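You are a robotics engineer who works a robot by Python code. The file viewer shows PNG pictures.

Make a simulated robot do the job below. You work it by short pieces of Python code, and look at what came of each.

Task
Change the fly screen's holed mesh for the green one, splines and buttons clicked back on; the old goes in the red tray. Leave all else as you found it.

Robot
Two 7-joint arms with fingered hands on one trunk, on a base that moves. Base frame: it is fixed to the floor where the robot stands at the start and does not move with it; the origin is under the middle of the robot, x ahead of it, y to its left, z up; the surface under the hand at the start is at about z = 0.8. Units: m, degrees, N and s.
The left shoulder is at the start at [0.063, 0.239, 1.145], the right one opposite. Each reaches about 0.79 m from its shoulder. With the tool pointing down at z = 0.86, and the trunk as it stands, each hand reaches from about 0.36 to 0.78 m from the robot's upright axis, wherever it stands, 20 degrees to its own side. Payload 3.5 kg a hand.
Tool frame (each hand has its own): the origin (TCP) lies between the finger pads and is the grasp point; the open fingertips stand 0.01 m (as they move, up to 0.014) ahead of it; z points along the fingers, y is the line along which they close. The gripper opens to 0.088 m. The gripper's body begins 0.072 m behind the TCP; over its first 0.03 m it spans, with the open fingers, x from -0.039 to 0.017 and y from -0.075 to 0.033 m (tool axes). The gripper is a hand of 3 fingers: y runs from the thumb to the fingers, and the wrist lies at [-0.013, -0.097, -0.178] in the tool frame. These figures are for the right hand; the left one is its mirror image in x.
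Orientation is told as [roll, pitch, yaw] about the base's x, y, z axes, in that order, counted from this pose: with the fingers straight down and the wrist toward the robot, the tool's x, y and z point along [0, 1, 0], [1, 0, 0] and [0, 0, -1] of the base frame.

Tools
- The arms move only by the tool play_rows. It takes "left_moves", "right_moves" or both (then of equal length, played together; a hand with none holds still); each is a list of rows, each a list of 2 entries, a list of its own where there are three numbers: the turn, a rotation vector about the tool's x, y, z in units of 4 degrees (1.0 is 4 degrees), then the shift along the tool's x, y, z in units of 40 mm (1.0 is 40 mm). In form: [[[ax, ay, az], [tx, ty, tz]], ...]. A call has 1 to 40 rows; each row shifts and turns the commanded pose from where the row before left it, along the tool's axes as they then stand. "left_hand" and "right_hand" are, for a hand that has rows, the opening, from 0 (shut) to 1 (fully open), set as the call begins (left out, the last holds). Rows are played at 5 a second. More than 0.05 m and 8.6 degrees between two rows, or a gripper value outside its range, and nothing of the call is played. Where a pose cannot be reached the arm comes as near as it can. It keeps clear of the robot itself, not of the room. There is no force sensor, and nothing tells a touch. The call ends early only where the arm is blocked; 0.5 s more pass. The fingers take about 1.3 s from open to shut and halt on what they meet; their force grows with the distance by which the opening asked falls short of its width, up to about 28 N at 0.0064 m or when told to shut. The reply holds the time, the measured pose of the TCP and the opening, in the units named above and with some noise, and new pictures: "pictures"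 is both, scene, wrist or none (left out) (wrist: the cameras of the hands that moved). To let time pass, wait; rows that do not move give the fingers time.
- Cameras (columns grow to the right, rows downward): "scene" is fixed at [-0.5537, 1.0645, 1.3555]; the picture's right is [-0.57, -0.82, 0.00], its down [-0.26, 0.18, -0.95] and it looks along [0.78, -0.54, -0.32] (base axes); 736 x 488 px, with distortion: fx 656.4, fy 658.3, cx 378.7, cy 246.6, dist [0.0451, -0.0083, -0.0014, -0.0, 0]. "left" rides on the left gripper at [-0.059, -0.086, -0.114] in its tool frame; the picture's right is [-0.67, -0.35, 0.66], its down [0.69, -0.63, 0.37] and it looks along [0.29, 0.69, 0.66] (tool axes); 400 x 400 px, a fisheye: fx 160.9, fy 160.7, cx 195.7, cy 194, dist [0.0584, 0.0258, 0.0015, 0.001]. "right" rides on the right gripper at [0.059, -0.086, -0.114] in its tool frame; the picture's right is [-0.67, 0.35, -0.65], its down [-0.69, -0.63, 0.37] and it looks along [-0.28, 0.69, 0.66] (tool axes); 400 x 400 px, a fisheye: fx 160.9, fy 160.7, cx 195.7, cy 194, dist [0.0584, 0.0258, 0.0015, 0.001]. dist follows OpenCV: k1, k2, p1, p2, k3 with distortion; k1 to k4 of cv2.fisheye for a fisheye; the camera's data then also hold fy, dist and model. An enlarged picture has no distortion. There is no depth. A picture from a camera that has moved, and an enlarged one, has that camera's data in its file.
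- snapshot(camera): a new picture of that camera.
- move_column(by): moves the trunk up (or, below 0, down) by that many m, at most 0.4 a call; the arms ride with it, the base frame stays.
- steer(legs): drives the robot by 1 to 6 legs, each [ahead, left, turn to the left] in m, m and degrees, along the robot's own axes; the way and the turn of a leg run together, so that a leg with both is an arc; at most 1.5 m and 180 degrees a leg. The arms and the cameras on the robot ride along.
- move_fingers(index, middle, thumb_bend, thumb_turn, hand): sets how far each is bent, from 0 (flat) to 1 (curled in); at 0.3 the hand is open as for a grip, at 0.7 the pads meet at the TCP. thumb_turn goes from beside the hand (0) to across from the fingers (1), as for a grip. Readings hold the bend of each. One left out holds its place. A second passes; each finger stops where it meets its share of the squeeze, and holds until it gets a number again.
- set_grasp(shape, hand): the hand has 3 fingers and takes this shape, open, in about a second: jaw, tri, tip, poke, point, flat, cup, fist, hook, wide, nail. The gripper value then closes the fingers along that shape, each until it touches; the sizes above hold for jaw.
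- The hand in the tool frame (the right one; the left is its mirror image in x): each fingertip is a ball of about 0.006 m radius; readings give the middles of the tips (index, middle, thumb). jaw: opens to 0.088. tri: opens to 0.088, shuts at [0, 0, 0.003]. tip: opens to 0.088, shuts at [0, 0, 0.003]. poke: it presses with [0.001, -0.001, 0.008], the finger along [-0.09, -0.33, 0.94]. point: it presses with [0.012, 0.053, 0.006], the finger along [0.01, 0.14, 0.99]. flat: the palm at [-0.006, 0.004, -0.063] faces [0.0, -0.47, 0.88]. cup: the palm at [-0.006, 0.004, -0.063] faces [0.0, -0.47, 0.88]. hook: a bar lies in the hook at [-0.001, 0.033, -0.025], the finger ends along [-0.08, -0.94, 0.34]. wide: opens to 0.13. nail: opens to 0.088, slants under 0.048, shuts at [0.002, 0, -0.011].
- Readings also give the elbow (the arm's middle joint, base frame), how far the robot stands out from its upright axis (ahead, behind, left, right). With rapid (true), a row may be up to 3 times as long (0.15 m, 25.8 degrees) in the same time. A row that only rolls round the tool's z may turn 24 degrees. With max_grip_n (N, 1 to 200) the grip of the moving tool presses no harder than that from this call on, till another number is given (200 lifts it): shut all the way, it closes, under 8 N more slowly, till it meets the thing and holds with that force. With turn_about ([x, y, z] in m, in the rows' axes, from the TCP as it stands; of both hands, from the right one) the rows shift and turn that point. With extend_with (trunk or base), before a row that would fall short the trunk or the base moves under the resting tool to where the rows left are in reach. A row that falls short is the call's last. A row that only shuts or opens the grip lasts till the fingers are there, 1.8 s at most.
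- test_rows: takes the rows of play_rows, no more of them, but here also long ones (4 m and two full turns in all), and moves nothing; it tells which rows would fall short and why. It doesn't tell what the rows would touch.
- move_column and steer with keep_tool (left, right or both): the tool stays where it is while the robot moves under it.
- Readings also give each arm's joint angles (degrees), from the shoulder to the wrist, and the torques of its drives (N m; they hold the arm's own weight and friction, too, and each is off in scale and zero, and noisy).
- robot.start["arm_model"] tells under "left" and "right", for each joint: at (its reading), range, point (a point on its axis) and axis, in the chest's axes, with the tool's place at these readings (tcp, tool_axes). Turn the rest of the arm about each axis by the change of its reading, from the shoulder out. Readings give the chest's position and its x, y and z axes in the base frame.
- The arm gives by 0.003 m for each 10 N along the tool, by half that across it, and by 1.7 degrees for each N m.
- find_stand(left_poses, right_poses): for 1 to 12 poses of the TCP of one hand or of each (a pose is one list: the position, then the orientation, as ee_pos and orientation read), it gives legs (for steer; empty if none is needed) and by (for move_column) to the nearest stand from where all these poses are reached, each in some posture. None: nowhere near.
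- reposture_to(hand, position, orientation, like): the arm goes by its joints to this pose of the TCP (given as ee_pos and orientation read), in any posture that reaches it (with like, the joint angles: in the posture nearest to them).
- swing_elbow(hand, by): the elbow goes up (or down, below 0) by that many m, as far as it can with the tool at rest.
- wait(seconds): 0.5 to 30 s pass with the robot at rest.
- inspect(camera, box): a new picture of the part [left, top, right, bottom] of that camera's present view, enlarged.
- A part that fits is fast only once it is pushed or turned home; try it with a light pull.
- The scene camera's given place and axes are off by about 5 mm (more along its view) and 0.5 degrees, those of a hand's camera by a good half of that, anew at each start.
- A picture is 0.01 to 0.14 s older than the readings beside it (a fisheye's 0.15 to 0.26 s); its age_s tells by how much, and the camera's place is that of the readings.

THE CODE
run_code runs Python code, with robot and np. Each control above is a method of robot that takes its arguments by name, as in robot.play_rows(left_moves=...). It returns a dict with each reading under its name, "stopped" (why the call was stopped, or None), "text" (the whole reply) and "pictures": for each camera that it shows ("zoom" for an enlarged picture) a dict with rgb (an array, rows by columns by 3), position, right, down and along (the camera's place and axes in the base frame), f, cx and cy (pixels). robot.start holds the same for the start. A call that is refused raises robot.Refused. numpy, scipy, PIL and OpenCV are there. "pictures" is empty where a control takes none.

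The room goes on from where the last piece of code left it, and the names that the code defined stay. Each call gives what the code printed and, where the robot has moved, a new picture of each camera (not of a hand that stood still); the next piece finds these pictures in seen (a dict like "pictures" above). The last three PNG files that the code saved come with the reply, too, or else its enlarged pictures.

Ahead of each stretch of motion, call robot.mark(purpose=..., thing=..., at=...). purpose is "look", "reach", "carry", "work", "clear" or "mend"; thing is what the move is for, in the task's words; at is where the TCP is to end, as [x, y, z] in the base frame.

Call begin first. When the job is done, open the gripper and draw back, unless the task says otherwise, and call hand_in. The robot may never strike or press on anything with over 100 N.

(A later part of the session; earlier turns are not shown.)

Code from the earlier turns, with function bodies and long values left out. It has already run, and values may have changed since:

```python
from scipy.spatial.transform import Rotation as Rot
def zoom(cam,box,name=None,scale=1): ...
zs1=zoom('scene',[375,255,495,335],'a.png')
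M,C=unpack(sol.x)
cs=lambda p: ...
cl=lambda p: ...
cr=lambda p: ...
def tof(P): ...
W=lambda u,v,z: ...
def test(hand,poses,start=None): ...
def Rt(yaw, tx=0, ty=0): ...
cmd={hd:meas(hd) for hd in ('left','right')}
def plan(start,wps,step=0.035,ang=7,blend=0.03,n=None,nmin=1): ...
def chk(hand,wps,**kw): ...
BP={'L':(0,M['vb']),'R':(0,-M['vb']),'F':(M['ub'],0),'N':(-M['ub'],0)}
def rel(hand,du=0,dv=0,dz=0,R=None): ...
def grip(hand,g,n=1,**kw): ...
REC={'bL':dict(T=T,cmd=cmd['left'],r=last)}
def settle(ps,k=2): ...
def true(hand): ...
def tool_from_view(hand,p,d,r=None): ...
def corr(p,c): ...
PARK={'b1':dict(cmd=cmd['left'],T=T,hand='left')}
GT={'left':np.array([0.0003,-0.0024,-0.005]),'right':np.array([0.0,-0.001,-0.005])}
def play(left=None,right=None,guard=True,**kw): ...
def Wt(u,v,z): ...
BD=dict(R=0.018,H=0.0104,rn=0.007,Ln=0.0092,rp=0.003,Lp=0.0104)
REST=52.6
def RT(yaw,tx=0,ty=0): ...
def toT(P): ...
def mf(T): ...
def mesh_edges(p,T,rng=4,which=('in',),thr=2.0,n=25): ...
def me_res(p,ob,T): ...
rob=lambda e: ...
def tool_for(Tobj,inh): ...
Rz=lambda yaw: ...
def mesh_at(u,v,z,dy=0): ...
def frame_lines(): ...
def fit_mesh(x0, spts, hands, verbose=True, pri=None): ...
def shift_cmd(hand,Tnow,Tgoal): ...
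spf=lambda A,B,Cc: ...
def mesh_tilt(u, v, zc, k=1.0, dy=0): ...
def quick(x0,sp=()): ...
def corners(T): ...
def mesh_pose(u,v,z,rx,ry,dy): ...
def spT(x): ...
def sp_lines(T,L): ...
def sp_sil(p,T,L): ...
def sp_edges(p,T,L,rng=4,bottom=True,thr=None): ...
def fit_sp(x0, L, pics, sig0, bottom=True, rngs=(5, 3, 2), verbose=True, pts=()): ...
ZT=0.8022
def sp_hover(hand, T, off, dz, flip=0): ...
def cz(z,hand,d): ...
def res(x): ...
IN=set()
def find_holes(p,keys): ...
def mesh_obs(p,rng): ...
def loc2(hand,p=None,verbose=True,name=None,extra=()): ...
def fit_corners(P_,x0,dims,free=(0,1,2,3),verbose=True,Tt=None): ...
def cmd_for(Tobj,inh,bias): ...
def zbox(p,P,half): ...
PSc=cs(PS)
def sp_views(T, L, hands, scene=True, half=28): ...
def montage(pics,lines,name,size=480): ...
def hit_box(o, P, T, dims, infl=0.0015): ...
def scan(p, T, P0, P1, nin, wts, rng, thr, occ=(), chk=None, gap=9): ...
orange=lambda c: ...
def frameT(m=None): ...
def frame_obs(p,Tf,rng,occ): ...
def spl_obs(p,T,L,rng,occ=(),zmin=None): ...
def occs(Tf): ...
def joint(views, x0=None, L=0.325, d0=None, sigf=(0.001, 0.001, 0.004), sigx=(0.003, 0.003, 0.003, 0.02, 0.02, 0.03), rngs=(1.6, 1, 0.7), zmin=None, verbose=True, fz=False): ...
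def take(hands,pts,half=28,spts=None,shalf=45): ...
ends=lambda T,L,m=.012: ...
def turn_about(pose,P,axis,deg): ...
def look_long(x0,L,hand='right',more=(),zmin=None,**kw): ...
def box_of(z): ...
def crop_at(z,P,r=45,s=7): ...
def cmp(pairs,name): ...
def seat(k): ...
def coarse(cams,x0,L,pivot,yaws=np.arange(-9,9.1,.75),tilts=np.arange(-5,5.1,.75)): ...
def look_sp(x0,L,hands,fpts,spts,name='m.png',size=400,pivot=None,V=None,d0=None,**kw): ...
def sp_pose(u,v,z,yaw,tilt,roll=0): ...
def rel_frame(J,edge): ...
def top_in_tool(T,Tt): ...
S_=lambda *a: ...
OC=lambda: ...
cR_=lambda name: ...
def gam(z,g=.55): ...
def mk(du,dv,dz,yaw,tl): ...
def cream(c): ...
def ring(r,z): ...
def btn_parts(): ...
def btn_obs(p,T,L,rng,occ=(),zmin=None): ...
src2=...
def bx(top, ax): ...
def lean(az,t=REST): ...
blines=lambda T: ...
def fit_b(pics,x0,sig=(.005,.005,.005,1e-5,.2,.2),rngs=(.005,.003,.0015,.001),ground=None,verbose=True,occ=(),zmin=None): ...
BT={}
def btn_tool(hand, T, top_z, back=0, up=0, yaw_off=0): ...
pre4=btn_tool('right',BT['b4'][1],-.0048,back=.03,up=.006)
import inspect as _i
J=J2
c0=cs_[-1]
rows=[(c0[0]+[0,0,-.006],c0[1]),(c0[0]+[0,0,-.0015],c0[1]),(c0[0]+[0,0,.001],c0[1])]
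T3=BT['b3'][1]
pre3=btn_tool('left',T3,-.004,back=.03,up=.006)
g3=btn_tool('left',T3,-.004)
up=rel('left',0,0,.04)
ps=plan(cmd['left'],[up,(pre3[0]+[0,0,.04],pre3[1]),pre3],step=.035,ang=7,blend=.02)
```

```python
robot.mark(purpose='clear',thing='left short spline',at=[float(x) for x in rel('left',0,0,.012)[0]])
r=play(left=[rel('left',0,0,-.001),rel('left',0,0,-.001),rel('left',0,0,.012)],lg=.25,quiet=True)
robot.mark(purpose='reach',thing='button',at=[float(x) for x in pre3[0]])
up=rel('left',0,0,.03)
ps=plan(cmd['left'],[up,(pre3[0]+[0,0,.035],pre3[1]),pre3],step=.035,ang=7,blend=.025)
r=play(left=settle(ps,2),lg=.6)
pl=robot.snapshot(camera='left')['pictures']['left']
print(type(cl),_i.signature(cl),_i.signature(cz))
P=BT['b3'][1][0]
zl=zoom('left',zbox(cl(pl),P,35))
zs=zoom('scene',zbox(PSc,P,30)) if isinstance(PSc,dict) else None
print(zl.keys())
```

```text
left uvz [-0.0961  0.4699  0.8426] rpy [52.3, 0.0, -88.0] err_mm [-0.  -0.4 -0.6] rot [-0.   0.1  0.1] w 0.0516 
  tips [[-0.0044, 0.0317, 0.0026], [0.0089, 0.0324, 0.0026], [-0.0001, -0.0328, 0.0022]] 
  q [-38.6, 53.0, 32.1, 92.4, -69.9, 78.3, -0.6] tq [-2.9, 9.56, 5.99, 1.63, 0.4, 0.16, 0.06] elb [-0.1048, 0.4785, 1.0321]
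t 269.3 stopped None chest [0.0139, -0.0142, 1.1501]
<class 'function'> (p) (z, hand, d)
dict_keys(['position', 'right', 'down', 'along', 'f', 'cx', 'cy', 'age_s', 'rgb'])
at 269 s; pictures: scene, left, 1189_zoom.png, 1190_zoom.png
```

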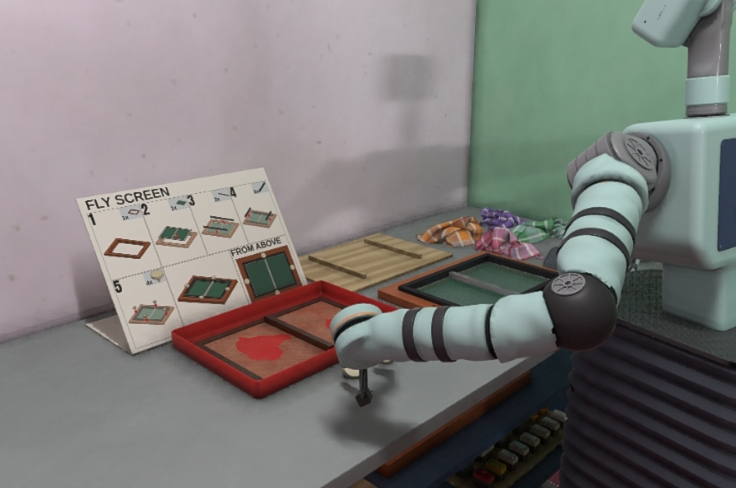

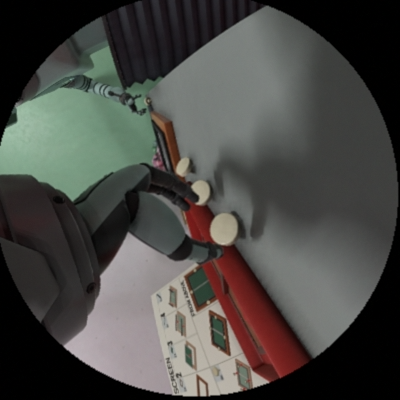

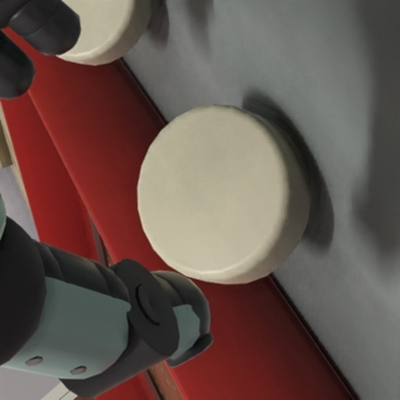

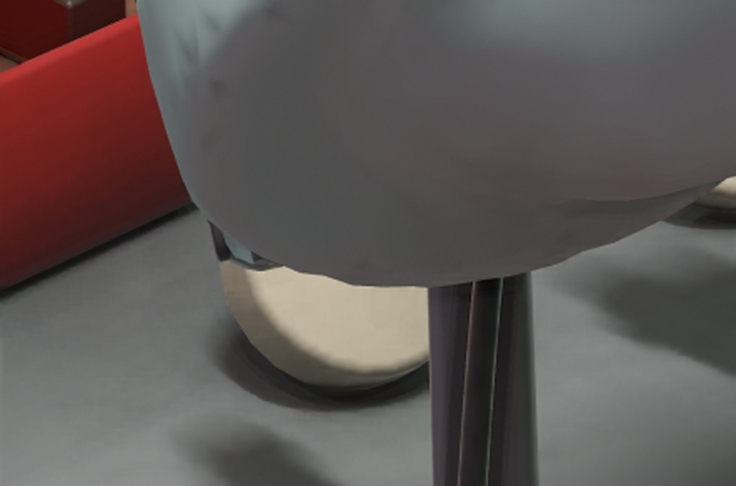

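```python
import dis
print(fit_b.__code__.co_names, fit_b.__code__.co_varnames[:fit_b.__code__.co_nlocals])
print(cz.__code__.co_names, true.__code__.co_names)
print(J['d'])
print(GT if not callable(GT) else 'fn')
zc=cz(zl,'left',J['d']['left'])
res=fit_b([zc],BT['b3'][0])
print(res)
montage([zc,cs(zs)],blines(res[1]),'b.png',size=600)
```

```text
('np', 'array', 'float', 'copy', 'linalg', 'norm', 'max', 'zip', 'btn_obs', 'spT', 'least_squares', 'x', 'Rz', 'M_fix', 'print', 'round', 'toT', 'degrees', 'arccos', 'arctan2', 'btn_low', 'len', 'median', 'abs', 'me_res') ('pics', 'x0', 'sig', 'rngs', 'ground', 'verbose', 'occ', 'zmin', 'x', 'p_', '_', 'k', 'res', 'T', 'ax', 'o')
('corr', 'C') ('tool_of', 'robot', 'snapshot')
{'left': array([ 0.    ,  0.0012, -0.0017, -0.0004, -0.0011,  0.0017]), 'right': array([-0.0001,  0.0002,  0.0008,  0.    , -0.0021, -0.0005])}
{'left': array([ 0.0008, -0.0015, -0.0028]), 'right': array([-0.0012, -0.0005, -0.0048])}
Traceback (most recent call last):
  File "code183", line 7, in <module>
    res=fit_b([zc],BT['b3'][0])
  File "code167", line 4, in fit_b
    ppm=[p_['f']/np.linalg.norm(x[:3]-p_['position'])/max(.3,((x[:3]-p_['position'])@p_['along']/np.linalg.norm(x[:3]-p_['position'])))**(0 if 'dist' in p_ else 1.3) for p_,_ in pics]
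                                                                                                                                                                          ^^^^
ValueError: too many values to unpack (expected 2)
at 269 s; pictures: none, as the robot has not moved
```

```python
import linecache
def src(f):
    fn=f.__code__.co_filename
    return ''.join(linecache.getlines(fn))
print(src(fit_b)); print('-----'); print(btn_obs.__code__.co_filename, jointb.__code__.co_filename, take.__code__.co_filename, joint.__code__.co_filename)
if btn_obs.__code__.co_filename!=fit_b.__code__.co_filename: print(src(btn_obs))
```

```text
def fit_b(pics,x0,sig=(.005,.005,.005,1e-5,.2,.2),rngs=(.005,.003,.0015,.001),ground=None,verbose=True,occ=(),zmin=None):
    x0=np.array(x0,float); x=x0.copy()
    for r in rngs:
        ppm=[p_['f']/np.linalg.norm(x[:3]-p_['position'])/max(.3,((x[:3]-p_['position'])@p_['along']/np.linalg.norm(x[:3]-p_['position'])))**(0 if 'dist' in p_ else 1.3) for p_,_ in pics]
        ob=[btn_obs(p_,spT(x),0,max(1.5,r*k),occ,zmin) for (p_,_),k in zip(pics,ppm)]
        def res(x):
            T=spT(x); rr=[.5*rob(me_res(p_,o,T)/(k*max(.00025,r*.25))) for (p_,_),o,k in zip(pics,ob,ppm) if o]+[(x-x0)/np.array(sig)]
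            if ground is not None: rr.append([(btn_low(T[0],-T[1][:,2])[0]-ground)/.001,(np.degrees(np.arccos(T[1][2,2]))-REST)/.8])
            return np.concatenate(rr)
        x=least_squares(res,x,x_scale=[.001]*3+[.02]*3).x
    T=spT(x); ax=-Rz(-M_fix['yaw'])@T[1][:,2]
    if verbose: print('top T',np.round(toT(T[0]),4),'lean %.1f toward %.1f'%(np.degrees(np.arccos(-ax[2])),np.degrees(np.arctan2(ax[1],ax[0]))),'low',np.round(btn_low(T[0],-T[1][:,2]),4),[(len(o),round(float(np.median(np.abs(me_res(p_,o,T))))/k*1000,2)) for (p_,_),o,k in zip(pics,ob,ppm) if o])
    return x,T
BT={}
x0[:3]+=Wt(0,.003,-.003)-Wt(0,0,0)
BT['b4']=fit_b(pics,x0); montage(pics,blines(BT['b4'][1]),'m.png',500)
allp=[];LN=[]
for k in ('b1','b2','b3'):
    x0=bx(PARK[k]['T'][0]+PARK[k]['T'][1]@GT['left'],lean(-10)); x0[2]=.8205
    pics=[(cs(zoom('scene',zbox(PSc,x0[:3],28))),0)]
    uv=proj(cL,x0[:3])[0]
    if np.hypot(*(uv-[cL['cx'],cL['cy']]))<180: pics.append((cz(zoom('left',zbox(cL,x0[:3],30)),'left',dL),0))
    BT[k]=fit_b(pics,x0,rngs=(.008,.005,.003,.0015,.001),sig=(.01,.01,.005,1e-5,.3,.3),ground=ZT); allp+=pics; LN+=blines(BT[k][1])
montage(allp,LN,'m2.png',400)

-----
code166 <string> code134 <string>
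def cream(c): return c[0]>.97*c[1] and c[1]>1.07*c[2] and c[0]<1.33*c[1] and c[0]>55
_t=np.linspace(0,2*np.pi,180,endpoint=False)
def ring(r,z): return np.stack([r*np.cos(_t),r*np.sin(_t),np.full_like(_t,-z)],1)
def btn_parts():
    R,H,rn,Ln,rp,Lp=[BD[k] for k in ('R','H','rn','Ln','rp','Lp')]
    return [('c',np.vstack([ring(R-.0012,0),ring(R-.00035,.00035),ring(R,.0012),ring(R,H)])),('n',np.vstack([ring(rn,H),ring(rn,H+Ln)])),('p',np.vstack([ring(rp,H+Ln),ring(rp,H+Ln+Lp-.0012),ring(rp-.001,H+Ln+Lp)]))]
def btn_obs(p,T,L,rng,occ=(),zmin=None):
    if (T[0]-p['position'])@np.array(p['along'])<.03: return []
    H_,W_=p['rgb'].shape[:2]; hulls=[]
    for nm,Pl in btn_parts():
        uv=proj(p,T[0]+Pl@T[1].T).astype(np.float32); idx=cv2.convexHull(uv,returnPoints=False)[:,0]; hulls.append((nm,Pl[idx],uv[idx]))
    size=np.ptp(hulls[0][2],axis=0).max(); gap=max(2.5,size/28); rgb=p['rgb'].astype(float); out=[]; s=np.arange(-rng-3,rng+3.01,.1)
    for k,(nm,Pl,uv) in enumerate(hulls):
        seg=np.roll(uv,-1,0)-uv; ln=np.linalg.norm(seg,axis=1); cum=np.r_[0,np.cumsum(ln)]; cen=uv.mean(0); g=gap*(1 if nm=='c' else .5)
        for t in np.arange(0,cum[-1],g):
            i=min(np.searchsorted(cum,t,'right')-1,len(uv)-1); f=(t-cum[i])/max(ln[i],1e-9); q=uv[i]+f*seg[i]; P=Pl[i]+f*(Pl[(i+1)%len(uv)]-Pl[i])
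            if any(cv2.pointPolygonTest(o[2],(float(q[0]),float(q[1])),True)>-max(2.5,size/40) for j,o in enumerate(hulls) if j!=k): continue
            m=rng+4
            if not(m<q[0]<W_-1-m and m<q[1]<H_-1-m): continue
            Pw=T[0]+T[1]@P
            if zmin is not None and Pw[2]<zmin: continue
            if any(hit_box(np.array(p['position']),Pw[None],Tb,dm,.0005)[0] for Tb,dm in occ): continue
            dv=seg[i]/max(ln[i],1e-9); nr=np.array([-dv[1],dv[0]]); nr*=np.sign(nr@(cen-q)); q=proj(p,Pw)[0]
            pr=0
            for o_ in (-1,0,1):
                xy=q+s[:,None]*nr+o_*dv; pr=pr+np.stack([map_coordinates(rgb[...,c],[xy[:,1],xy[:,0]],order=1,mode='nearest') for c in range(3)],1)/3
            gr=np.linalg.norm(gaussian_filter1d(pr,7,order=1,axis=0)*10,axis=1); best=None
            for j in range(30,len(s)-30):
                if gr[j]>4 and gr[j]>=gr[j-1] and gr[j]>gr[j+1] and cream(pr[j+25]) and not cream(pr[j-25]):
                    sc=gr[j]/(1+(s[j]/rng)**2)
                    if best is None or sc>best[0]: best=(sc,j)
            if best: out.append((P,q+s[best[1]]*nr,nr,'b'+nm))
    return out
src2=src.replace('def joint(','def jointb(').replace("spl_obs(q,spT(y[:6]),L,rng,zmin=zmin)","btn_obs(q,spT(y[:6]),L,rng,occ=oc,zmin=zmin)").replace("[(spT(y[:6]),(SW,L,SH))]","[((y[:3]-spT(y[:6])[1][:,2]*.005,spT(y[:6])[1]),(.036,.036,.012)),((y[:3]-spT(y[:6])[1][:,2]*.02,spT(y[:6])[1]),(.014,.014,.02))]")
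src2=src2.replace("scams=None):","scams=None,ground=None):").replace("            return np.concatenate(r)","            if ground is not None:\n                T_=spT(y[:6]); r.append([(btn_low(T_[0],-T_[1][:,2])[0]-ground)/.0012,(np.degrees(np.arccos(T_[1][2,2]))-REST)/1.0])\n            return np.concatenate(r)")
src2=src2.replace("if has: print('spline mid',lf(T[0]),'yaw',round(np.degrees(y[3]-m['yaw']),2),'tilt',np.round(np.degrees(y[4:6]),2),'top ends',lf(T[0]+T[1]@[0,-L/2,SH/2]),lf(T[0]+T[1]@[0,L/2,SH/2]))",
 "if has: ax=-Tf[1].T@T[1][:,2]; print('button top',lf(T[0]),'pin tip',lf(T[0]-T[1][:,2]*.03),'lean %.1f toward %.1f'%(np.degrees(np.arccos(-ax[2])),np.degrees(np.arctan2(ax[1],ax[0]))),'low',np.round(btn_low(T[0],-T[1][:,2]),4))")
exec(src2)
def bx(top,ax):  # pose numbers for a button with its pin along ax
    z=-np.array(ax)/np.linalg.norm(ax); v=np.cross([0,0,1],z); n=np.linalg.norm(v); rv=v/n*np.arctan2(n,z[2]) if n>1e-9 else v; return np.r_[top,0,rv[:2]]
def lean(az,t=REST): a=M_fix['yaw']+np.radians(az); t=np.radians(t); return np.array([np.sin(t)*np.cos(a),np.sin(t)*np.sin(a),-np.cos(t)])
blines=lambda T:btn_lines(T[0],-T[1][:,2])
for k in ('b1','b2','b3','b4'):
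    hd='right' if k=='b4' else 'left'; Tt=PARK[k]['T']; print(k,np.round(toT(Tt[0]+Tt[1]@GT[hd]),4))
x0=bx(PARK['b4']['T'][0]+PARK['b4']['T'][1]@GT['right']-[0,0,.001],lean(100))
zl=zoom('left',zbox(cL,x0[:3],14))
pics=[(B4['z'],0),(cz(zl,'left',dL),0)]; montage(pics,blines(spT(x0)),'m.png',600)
at 269 s; pictures: none, as the robot has not moved
```

```python
getsrc=src
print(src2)
print(getsrc(take))
res=fit_b([(zc,0)],BT['b3'][0],ground=ZT)
res2=fit_b([(zc,0),(cs(zs),0)],BT['b3'][0],ground=ZT)
montage([zc,cs(zs)],blines(res2[1]),'b.png',size=600)
```

```text
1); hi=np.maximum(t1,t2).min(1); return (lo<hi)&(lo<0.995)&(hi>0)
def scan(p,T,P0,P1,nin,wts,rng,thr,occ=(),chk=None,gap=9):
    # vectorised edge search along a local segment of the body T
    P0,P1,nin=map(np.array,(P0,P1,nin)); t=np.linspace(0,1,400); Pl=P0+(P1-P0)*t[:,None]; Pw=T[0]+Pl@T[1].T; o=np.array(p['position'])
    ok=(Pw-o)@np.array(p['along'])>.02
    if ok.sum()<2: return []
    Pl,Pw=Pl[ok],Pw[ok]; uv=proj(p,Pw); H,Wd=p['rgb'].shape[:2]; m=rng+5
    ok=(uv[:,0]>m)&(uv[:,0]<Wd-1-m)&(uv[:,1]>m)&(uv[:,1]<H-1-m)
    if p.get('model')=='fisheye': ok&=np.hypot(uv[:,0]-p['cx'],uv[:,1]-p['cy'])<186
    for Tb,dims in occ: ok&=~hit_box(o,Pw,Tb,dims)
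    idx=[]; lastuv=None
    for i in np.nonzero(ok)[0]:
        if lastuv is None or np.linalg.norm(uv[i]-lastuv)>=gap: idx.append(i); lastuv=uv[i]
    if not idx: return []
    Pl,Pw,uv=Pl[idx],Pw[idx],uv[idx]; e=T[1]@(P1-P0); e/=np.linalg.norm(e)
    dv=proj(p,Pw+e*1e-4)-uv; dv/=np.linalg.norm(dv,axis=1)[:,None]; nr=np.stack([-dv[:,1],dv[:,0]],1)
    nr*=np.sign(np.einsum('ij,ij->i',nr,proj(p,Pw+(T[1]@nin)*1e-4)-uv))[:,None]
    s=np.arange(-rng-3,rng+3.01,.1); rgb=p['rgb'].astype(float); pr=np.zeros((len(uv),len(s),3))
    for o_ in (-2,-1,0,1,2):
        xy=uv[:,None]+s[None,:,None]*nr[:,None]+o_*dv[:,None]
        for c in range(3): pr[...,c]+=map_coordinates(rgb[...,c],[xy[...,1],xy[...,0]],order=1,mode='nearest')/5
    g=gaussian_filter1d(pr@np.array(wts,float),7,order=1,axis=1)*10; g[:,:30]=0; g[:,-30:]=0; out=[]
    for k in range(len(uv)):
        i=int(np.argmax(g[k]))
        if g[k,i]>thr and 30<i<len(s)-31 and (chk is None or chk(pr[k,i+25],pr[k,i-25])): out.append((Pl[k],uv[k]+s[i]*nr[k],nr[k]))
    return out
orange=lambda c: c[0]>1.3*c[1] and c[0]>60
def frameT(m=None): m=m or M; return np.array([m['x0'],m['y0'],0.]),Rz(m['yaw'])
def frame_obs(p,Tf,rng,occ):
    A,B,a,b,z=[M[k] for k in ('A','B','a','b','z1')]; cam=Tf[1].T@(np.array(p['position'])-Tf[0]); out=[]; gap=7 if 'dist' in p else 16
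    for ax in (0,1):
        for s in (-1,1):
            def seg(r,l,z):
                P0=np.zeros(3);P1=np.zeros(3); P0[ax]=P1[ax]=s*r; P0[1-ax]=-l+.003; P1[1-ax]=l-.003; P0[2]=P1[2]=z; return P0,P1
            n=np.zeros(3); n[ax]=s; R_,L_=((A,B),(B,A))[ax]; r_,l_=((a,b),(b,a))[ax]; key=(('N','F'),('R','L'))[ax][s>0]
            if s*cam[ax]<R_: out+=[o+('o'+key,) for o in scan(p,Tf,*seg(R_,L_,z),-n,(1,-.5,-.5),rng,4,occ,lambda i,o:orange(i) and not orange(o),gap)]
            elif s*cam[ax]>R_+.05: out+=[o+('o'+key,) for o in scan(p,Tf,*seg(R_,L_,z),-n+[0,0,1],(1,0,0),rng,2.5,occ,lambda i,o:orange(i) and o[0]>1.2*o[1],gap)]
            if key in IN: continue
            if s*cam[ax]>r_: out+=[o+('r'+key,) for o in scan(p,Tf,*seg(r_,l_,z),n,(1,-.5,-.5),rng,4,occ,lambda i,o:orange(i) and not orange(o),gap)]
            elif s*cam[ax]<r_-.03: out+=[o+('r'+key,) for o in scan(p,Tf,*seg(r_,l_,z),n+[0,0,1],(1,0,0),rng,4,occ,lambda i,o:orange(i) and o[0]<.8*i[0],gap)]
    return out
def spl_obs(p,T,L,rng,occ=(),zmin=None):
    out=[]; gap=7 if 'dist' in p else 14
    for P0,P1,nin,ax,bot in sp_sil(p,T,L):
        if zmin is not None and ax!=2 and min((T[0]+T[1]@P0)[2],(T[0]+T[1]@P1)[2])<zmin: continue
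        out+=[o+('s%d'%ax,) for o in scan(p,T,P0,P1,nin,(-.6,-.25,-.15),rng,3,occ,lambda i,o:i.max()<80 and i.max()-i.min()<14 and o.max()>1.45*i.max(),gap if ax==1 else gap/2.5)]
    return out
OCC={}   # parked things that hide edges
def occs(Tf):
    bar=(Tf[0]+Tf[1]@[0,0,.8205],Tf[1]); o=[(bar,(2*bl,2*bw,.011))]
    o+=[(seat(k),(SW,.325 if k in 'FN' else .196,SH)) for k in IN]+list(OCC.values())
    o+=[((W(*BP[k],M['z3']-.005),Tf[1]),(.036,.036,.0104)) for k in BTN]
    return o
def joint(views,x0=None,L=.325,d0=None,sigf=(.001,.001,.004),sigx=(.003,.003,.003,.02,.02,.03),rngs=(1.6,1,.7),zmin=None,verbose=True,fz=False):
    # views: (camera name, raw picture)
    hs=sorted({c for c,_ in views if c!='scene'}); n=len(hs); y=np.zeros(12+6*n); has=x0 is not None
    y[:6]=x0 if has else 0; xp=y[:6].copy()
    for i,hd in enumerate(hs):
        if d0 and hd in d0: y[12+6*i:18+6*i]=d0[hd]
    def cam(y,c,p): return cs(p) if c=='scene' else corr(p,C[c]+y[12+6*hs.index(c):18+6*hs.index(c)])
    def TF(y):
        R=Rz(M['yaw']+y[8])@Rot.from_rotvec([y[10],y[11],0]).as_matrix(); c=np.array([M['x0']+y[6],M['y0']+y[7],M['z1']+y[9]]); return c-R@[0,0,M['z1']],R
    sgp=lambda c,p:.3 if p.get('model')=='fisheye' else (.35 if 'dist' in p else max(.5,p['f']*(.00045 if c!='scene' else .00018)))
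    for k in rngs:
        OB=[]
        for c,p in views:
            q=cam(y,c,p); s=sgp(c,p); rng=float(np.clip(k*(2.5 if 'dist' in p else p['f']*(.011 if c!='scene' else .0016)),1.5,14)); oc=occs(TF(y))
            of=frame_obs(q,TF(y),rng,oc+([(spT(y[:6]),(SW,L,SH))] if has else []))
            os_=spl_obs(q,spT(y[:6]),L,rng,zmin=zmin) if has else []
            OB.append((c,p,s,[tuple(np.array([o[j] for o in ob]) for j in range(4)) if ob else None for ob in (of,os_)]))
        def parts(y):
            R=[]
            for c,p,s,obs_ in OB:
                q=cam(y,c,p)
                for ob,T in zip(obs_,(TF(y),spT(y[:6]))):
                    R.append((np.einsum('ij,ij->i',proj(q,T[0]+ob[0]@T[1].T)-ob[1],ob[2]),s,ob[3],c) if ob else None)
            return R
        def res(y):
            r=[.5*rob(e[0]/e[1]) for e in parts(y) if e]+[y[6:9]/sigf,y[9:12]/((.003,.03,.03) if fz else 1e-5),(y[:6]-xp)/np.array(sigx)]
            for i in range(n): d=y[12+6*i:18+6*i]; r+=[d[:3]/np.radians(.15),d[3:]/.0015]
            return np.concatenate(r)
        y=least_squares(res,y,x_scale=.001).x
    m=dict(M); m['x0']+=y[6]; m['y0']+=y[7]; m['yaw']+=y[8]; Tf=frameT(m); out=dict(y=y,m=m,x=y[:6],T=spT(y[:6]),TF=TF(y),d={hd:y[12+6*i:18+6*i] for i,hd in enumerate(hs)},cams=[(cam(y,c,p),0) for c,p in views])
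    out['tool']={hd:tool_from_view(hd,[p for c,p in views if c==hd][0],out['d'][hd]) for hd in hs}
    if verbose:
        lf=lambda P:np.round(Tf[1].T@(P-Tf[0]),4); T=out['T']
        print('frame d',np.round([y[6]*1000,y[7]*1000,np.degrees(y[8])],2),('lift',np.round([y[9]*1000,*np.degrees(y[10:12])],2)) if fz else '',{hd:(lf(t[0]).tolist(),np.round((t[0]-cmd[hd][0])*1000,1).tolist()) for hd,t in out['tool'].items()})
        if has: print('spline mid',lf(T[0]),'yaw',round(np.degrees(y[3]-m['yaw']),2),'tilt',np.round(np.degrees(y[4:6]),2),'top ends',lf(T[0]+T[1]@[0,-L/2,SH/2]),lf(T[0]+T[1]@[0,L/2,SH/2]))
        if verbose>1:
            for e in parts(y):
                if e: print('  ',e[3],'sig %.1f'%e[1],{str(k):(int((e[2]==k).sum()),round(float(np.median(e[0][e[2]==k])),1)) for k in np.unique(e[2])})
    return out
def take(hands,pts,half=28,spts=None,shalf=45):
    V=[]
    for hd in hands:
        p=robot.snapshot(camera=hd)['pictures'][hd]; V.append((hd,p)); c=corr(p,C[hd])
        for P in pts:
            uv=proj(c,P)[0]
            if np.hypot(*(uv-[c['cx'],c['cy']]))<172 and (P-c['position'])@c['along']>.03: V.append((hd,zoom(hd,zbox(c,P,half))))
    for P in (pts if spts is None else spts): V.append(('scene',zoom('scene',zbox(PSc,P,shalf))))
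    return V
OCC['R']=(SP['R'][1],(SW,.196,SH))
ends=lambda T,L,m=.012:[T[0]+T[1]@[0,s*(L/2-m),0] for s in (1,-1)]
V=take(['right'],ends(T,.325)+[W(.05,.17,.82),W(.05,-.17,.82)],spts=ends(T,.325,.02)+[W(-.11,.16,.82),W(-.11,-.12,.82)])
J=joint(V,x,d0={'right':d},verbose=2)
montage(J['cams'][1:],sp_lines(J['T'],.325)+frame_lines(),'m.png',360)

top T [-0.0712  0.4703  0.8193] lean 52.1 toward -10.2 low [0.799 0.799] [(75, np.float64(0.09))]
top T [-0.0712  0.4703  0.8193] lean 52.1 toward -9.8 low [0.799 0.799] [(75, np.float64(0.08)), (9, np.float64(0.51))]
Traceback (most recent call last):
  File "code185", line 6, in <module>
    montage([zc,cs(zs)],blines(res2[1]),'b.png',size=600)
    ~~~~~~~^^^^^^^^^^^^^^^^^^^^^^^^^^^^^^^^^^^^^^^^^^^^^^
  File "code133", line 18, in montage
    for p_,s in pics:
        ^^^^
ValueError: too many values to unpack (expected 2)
at 269 s; pictures: none, as the robot has not moved
```

```python
Tl=tool_from_view('left',pl,J['d']['left'])
Tb3=res2[1]
print('left tool',toT(Tl[0]),(Tl[0]-cmd['left'][0])*1000,'btn in tool',Tl[1].T@(Tb3[0]-Tl[0]),'axis',-Tl[1].T@Tb3[1][:,2])
pr=robot.snapshot(camera='right')['pictures']['right']
zr=cz(zoom('right',zbox(cr(pr),BT['b4'][1][0],35)),'right',J['d']['right'])
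Tr=tool_from_view('right',pr,J['d']['right'])
r4=fit_b([(zr,0)],BT['b4'][0],ground=ZT); Tb4=r4[1]
print('right tool',toT(Tr[0]),(Tr[0]-cmd['right'][0])*1000,'btn in tool',Tr[1].T@(Tb4[0]-Tr[0]),'axis',-Tr[1].T@Tb4[1][:,2])
montage([(zc,0),(zr,0)],blines(Tb3)+blines(Tb4),'b.png',size=600)
print(getsrc(btn_tool)[:1500])
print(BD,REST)
```

```text
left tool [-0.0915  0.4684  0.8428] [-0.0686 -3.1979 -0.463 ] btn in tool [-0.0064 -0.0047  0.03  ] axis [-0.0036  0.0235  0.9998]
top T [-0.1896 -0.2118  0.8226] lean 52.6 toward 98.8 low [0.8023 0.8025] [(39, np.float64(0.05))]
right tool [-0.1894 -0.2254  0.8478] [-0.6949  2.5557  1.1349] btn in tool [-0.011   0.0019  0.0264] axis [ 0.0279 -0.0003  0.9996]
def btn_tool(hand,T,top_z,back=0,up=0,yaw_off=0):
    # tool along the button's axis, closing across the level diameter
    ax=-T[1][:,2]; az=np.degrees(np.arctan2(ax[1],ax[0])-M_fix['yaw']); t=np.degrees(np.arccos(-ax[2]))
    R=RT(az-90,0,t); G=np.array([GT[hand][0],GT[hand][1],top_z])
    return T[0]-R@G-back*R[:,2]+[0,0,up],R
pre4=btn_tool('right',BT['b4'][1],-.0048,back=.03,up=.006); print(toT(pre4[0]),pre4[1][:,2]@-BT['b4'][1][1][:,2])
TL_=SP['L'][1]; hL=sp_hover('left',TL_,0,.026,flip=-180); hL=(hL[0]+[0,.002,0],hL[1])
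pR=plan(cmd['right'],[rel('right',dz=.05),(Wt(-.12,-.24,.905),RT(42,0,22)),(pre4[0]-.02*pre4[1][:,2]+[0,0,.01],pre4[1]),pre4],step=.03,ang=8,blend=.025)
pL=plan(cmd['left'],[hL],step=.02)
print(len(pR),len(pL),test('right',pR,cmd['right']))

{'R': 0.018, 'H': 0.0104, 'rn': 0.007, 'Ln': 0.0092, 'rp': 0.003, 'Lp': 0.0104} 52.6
at 269 s; pictures: b.png
```

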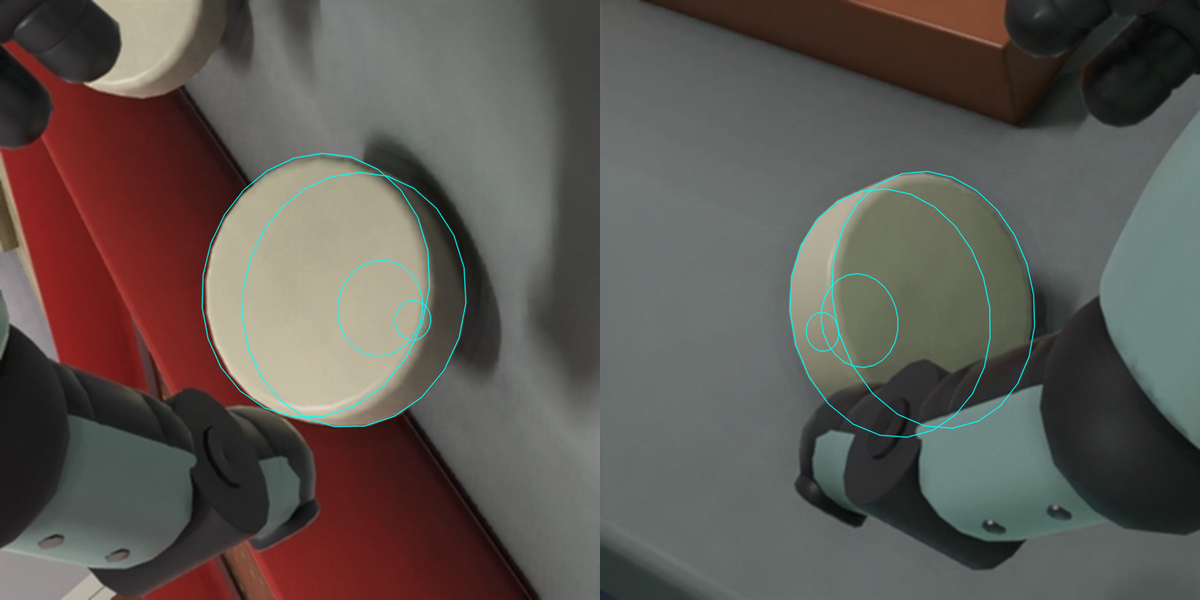

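```python
cream0=cream
def cream(c): return c[0]>.9*c[1] and c[1]>1.10*c[2] and c[0]<1.33*c[1] and c[0]>45
def tool_view(hand,Pt,half=32,n=1):
    # zoom pictures of a point given in the tool frame, with the camera put at its (calibrated) place on the commanded tool
    out=[]
    p=robot.snapshot(camera=hand)['pictures'][hand]
    c=corr(p,C[hand]); Tt=tool_from_view(hand,p,np.zeros(6))
    for _ in range(n):
        z=zoom(hand,zbox(c,Tt[0]+Tt[1]@np.array(Pt),half)); out.append(z)
    return p,c,Tt,out
print(getsrc(cz)[:0])
for hand,Pt,k in (('left',(-.006,-.004,.03),'b3'),('right',(-.009,0,.026),'b4')):
    p,c,Tt,zs_=tool_view(hand,Pt,n=3)
    for z in zs_:
        q=cz(z,hand,np.zeros(6)); print(hand,'cam diff',(q['position']-c['position'])*1000)
        x,T=fit_b([(q,0)],BT[k][0],sig=(.01,.01,.01,1e-5,.03,.03))
        print('   in tool',Tt[1].T@(T[0]-Tt[0]),-Tt[1].T@T[1][:,2])
montage([(q,0)],blines(T),'b.png',size=600)
```

```text
left cam diff [0. 0. 0.]
top T [-0.0713  0.4723  0.8198] lean 52.0 toward -9.6 low [0.7995 0.7995] [(77, np.float64(0.08))]
   in tool [-0.0065 -0.0048  0.0301] [-0.0076  0.02    0.9998]
left cam diff [0. 0. 0.]
top T [-0.0713  0.4723  0.8198] lean 52.0 toward -9.6 low [0.7995 0.7995] [(77, np.float64(0.08))]
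   in tool [-0.0065 -0.0048  0.0301] [-0.0074  0.0201  0.9998]
left cam diff [0. 0. 0.]
top T [-0.0713  0.4723  0.8198] lean 52.0 toward -9.6 low [0.7995 0.7995] [(75, np.float64(0.08))]
   in tool [-0.0065 -0.0048  0.0301] [-0.007   0.0202  0.9998]
right cam diff [0. 0. 0.]
top T [-0.1895 -0.2107  0.8192] lean 50.6 toward 97.9 low [0.799  0.7983] [(59, np.float64(0.07))]
   in tool [-0.0115  0.0031  0.0282] [-0.0059  0.0111  0.9999]
right cam diff [0. 0. 0.]
top T [-0.1896 -0.2107  0.8192] lean 50.6 toward 97.9 low [0.799  0.7984] [(59, np.float64(0.07))]
   in tool [-0.0115  0.0031  0.0282] [-0.006   0.0112  0.9999]
right cam diff [0. 0. 0.]
top T [-0.1896 -0.2107  0.8193] lean 50.6 toward 98.0 low [0.7991 0.7984] [(57, np.float64(0.06))]
   in tool [-0.0114  0.003   0.0281] [-0.0058  0.0103  0.9999]
at 269 s; pictures: b.png
```

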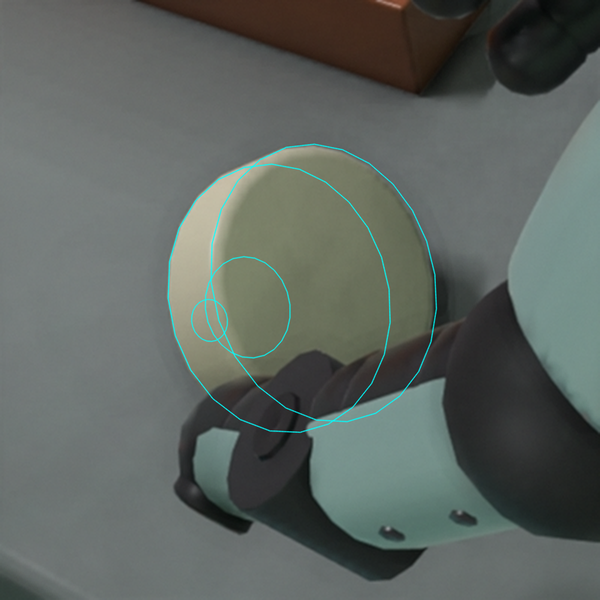

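```python
for k in PARK:
    if k.startswith('b'): print(k,toT(PARK[k]['T'][0]),PARK[k]['T'][1][:,2])
def tmove(hand,d,base=None):
    P,R=base or cmd[hand]; return (P+R@np.array(d),R)
gl=tmove('left',(-.0075,-.004,.0325)); gr_=tmove('right',(-.009,.0025,.0313))
ml=tmove('left',(-.0075,-.004,.016)); mr=tmove('right',(-.009,.0025,.015))
pL=plan(cmd['left'],[ml,gl],n=4,blend=.005); pR=plan(cmd['right'],[mr,gr_],n=4,blend=.005)
print(toT(gl[0]),toT(gr_[0]))
robot.mark(purpose='reach',thing='buttons',at=[float(x) for x in gl[0]])
r=play(left=settle(pL,2),right=settle(pR,2))
def btn_in_tool(hand,Pt,sig=(.006,.006,.006,1e-5,.04,.04),half=34,rngs=(.004,.0025,.0015,.001)):
    p,c,Tt,zs_=tool_view(hand,Pt,half=half)
    q=cz(zs_[0],hand,np.zeros(6)); x,T=fit_b([(q,0)],bx(Tt[0]+Tt[1]@np.array(Pt),Tt[1][:,2]),sig=sig,rngs=rngs)
    print(hand,'button top in tool',Tt[1].T@(T[0]-Tt[0]),'axis',-Tt[1].T@T[1][:,2]); return q,T,Tt
ql,Tbl,Tl=btn_in_tool('left',(.001,-.001,-.003)); qr,Tbr,Tr=btn_in_tool('right',(-.002,0,-.004))
montage([(ql,0),(qr,0)],blines(Tbl)+blines(Tbr),'b.png',size=600)
```

```text
b1 [-0.0765  0.3123  0.8159] [ 0.7674  0.001  -0.6411]
b2 [-0.0755  0.3859  0.8201] [ 0.8114  0.0035 -0.5844]
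b3 [-0.075   0.4689  0.8188] [ 0.8278  0.0026 -0.561 ]
b4 [-0.1907 -0.2099  0.8231] [-0.272   0.7264 -0.6312]
[-0.0693  0.4725  0.8175] [-0.1891 -0.2098  0.8195]
left uvz [-0.0745  0.4711  0.8172] rpy [52.3, 0.1, -88.0] err_mm [ 0.1 -0.2 -0.3] rot [0.1 0.1 0.1] w 0.0516 
  tips [[-0.0044, 0.0317, 0.0026], [0.0089, 0.0324, 0.0026], [-0.0001, -0.0328, 0.0022]] 
  q [-32.2, 53.6, 26.7, 86.7, -70.9, 77.5, -2.2] tq [-2.21, 9.84, 6.05, 2.07, 0.39, 0.25, 0.05] elb [-0.0794, 0.486, 1.0183]
right uvz [-0.19   -0.2096  0.8196] rpy [50.8, -0.1, 18.6] err_mm [-1.2  2.1  0.1] rot [1.  0.2 0.8] w 0.0525 
  tips [[0.0054, 0.0315, 0.0038], [-0.0097, 0.0334, 0.0027], [0.0002, -0.0332, 0.0027]] 
  q [45.1, 83.4, -92.1, 132.1, -69.6, -13.5, -170.9] tq [5.34, 6.68, 3.55, 2.22, -0.02, -0.19, 0.14] elb [0.1647, -0.5247, 1.1126]
t 271.2 stopped None chest [0.0126, -0.0139, 1.1515]
top T [-0.0711  0.471   0.8211] lean 51.7 toward -11.1 low [0.8008 0.8006] [(59, np.float64(0.09))]
left button top in tool [ 0.0014 -0.0008 -0.0035] axis [-0.013   0.0397  0.999 ]
top T [-0.1922 -0.213   0.8205] lean 51.8 toward 97.6 low [0.8003 0.8001] [(66, np.float64(0.07))]
right button top in tool [-0.0009 -0.0005 -0.0038] axis [0.0175 0.0078 0.9998]
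at 271 s; pictures: scene, right, left, b.png
```

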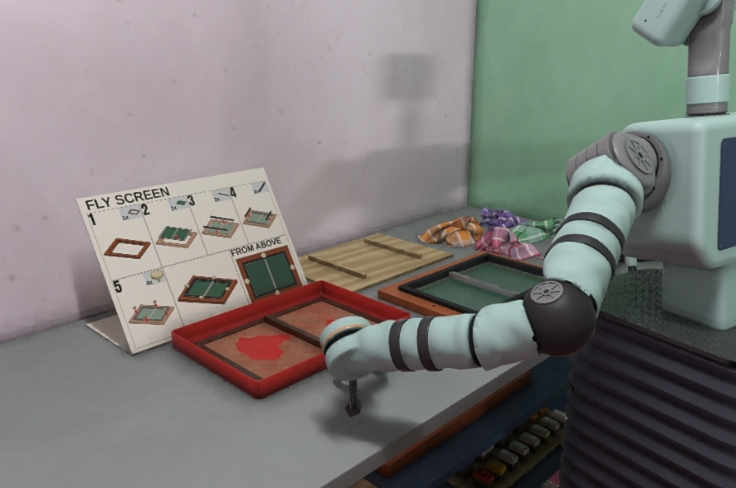

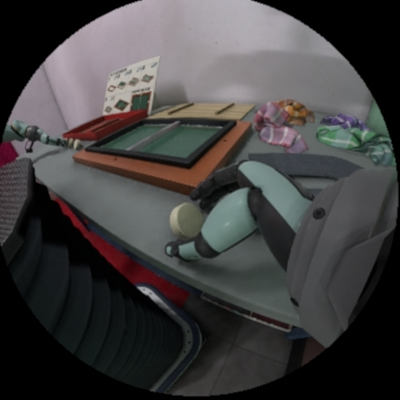

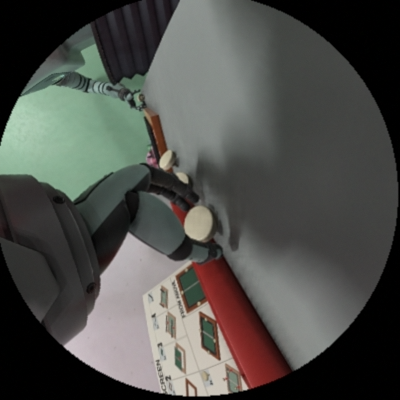

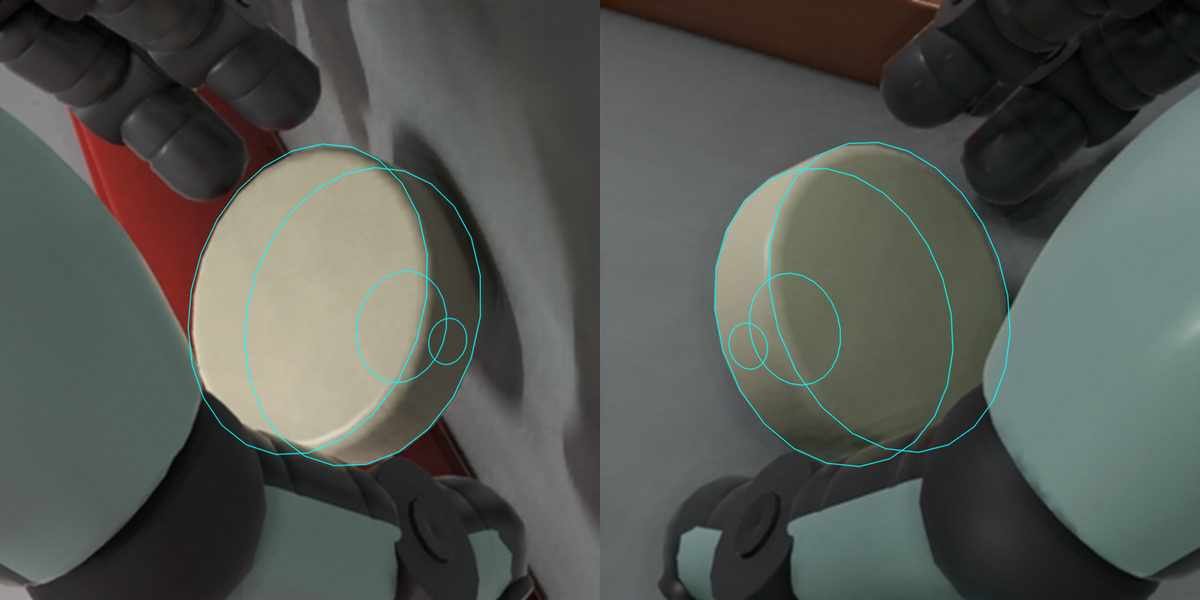

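```python
def btn_hover(hand,k,yaw,G,ztop,bias):
    R=Rt(yaw); return (W(*BP[k],ztop)-R@np.array(G)-np.array(bias),R)
hF=btn_hover('left','F',-90,(.001,-.0012,-.0035),.8585,(0.0005,-.002,0))
hR=btn_hover('right','R',0,(-.001,-.0005,-.004),.8585,(-.002,0.001,0))
wl=[rel('left',0,0,.045),(Wt(0,.33,.895),RT(-95,0,30)),(hF[0]+[0,0,.03],hF[1]),hF]
wr=[rel('right',0,0,.045),(hR[0]+[0,0,.028],hR[1]),hR]
pL=plan(cmd['left'],wl,step=.035,ang=7,blend=.025); pR=plan(cmd['right'],wr,step=.03,ang=6,blend=.025)
n=max(len(pL),len(pR)); print(len(pL),len(pR))
pL=plan(cmd['left'],wl,n=n,blend=.025); pR=plan(cmd['right'],wr,n=n,blend=.025)
for a,b in zip(pL,pR): print(tof(a[0]),tof(b[0]))
print(test('left',pL)); print(test('right',pR))
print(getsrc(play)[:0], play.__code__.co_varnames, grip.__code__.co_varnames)
```

```text
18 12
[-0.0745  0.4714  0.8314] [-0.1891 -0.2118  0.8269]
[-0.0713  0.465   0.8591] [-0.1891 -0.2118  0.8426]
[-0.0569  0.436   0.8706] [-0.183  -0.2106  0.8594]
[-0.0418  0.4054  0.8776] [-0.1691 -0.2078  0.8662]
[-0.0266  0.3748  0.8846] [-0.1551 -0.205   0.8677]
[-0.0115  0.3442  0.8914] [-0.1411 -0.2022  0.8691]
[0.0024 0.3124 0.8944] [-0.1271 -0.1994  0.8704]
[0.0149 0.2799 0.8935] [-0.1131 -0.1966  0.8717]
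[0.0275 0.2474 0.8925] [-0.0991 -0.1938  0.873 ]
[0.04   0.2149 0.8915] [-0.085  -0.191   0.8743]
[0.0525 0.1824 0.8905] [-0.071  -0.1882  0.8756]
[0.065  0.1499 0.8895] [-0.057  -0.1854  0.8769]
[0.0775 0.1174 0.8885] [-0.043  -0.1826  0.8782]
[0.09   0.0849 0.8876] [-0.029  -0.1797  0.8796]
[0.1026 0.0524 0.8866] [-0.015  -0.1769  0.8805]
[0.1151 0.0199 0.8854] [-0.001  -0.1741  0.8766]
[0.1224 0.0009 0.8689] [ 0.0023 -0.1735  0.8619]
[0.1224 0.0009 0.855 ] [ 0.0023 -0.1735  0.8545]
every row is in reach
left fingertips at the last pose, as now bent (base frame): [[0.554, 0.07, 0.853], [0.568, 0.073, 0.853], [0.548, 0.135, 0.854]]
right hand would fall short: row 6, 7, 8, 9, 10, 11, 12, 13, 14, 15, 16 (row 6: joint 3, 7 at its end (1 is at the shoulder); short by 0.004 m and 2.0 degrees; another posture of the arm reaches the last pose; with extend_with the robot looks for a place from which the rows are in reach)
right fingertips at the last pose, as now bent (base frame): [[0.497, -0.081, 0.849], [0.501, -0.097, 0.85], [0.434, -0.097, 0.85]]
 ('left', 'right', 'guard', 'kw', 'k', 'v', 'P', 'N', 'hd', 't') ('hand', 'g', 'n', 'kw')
at 271 s; pictures: scene
```

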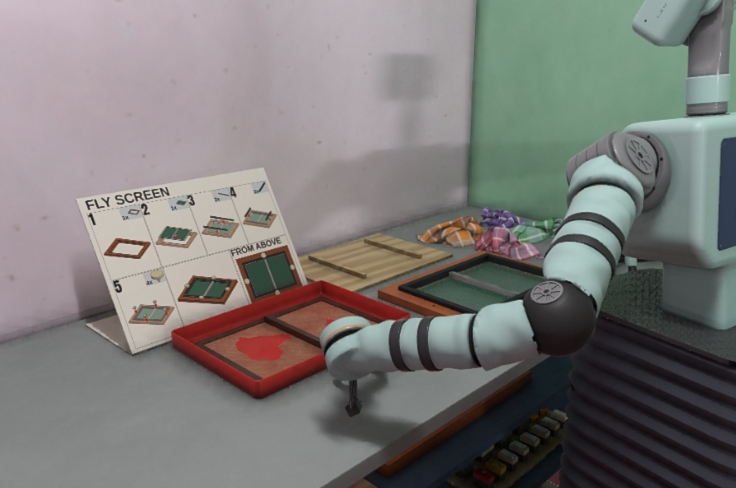

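```python
opts={'a':[rel('right',0,0,.04),(Wt(-.12,-.22,.885),RT(35,0,25)),(Wt(-.05,-.19,.885),RT(20,0,5)),(hR[0]+[0,0,.025],hR[1]),hR],
'b':[rel('right',0,0,.04),(Wt(-.08,-.20,.885),RT(20,0,25)),(hR[0]+[0,0,.025],hR[1]),hR],
'c':[rel('right',0,0,.04),(Wt(-.08,-.20,.885),RT(7,0,40)),(hR[0]+[0,0,.025],hR[1]),hR],
'd':[rel('right',0,0,.04),(Wt(-.12,-.24,.905),RT(42,0,22)),(Wt(-.03,-.19,.885),RT(40,0,0)),(hR[0]+[0,0,.025],hR[1]),hR]}
for k,w in opts.items():
    ps=plan(cmd['right'],w,n=18,blend=.025); print(k,test('right',ps).split('\n')[0])
print(getsrc(chk)[:0]); print(robot.start['arm_model']['right'])
```

```text
a right hand would fall short: row 9, 10, 11, 12, 13, 14, 15, 16, 17 (row 9: joint 3, 7 at its end (1 is at the shoulder); short by 0.007 m and 3.0 degrees; another posture of the arm reaches the last pose; with extend_with the robot looks for a place from which the rows are in reach)
b right hand would fall short: row 8, 9, 10, 11, 12, 13, 14, 15, 16 (row 8: joint 3, 7 at its end (1 is at the shoulder); short by 0.015 m and 4.0 degrees; another posture of the arm reaches the last pose; with extend_with the robot looks for a place from which the rows are in reach)
c right hand would fall short: row 10, 11, 12, 13, 14, 15, 16 (row 10: joint 3, 7 at its end (1 is at the shoulder); short by 0.003 m and 2.0 degrees; another posture of the arm reaches the last pose; with extend_with the robot looks for a place from which the rows are in reach)
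d every row is in reach

{'at': [119.8, 56.29, -100.8, 126.55, -137.0, 82.42, -101.05], 'range': [[-66.0, 170.0], [-23.0, 147.0], [-147.0, 147.0], [2.0, 144.0], [-164.0, 164.0], [-164.0, 164.0], [-172.0, 172.0]], 'point': [[0.0365, -0.159, 0.0009], [0.0536, -0.2173, 0.0301], [0.1142, -0.2609, 0.0809], [0.2739, -0.3405, 0.1968], [0.3103, -0.2557, 0.1707], [0.3314, -0.0797, 0.0909], [0.3705, -0.0807, 0.0522]], 'axis': [[-0.0025, -0.9517, 0.3071], [0.4989, -0.2673, -0.8244], [0.6709, -0.483, 0.5627], [-0.3872, 0.4189, 0.8213], [0.1084, 0.9053, -0.4106], [-0.2412, 0.1462, -0.9594], [0.711, -0.0184, -0.7029]], 'slides': [False, False, False, False, False, False, False], 'tcp': [0.453, -0.071, -0.0713], 'tool_axes': [[0.0044, 0.9998, -0.0217], [0.9895, -0.0012, 0.1448], [0.1447, -0.0221, -0.9892]]}
at 271 s; pictures: scene
```

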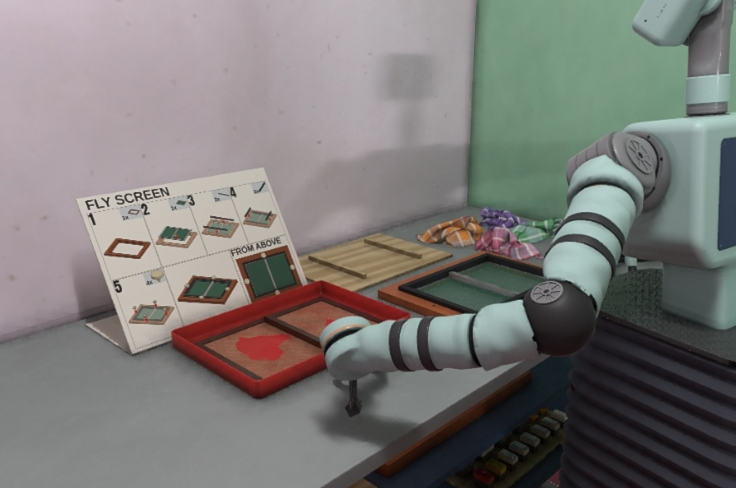

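```python
wr=[rel('right',0,0,.04),(Wt(-.12,-.235,.897),RT(42,0,22)),(Wt(-.04,-.192,.888),RT(36,0,2)),(hR[0]+[0,0,.025],hR[1]),hR]
n=max(len(plan(cmd['right'],wr,step=.035,ang=7.5,blend=.025)),18)
pL=plan(cmd['left'],wl,n=n,blend=.025); pR=plan(cmd['right'],wr,n=n,blend=.025)
t=test('right',pR); print(n,t)
if not t.startswith('every'):
    pR=plan(cmd['right'],opts['d'],n=n,blend=.025); t=test('right',pR); print(t)
assert t.startswith('every')
def maxang(st,ps):
    q=[st]+ps; return max(np.degrees(Rot.from_matrix(a[1].T@b[1]).magnitude()) for a,b in zip(q,q[1:]))
print(maxang(cmd['right'],pR),maxang(cmd['left'],pL))
assert maxang(cmd['right'],pR)<8.5
robot.mark(purpose='carry',thing='buttons',at=[float(x) for x in hF[0]])
r=play(left=[cmd['left']],right=[cmd['right']],lg=0,rg=0,max_grip_n=22)
ql,Tbl,Tl=btn_in_tool('left',(.001,-.001,-.003)); qr,Tbr,Tr=btn_in_tool('right',(-.002,0,-.004))
montage([(ql,0),(qr,0)],blines(Tbl)+blines(Tbr),'b.png',size=600)
```

```text
18 every row is in reach
right fingertips at the last pose, as now bent (base frame): [[0.498, -0.081, 0.849], [0.501, -0.096, 0.85], [0.434, -0.097, 0.85]]
6.371833049370847 4.871412987740243
left uvz [-0.0746  0.4711  0.8172] rpy [52.3, 0.0, -88.0] err_mm [-0.  -0.2 -0.3] rot [-0.   0.1  0.1] w 0.0267 
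  tips [[-0.0043, 0.0194, 0.0032], [0.0101, 0.0197, 0.0034], [0.0003, -0.0206, 0.0013]] 
  q [-32.2, 53.6, 26.7, 86.7, -70.9, 77.5, -2.2] tq [-1.94, 9.71, 6.01, 2.0, 0.42, 0.26, 0.03] elb [-0.0794, 0.486, 1.0183]
right uvz [-0.1901 -0.2096  0.8197] rpy [50.8, 0.0, 18.6] err_mm [-1.3  2.1  0.2] rot [1.  0.3 0.8] w 0.0237 
  tips [[0.005, 0.019, 0.0035], [-0.0087, 0.0191, 0.0032], [0.0015, -0.0208, 0.0029]] 
  q [45.1, 83.4, -92.1, 132.1, -69.7, -13.5, -170.9] tq [5.34, 6.42, 3.79, 2.33, -0.07, -0.15, 0.08] elb [0.1647, -0.5247, 1.1126]
t 273.0 stopped None chest [0.0125, -0.0138, 1.1515]
top T [-0.071   0.4717  0.8217] lean 51.5 toward -9.5 low [0.8014 0.8012] [(44, np.float64(0.09))]
left button top in tool [ 0.0018 -0.0015 -0.0039] axis [-0.015   0.0186  0.9997]
top T [-0.1924 -0.2127  0.8199] lean 51.3 toward 98.3 low [0.7997 0.7993] [(50, np.float64(0.06))]
right button top in tool [-0.0013 -0.0006 -0.0031] axis [ 0.008  -0.0012  0.9999]
at 273 s; pictures: scene, right, left, b.png
```

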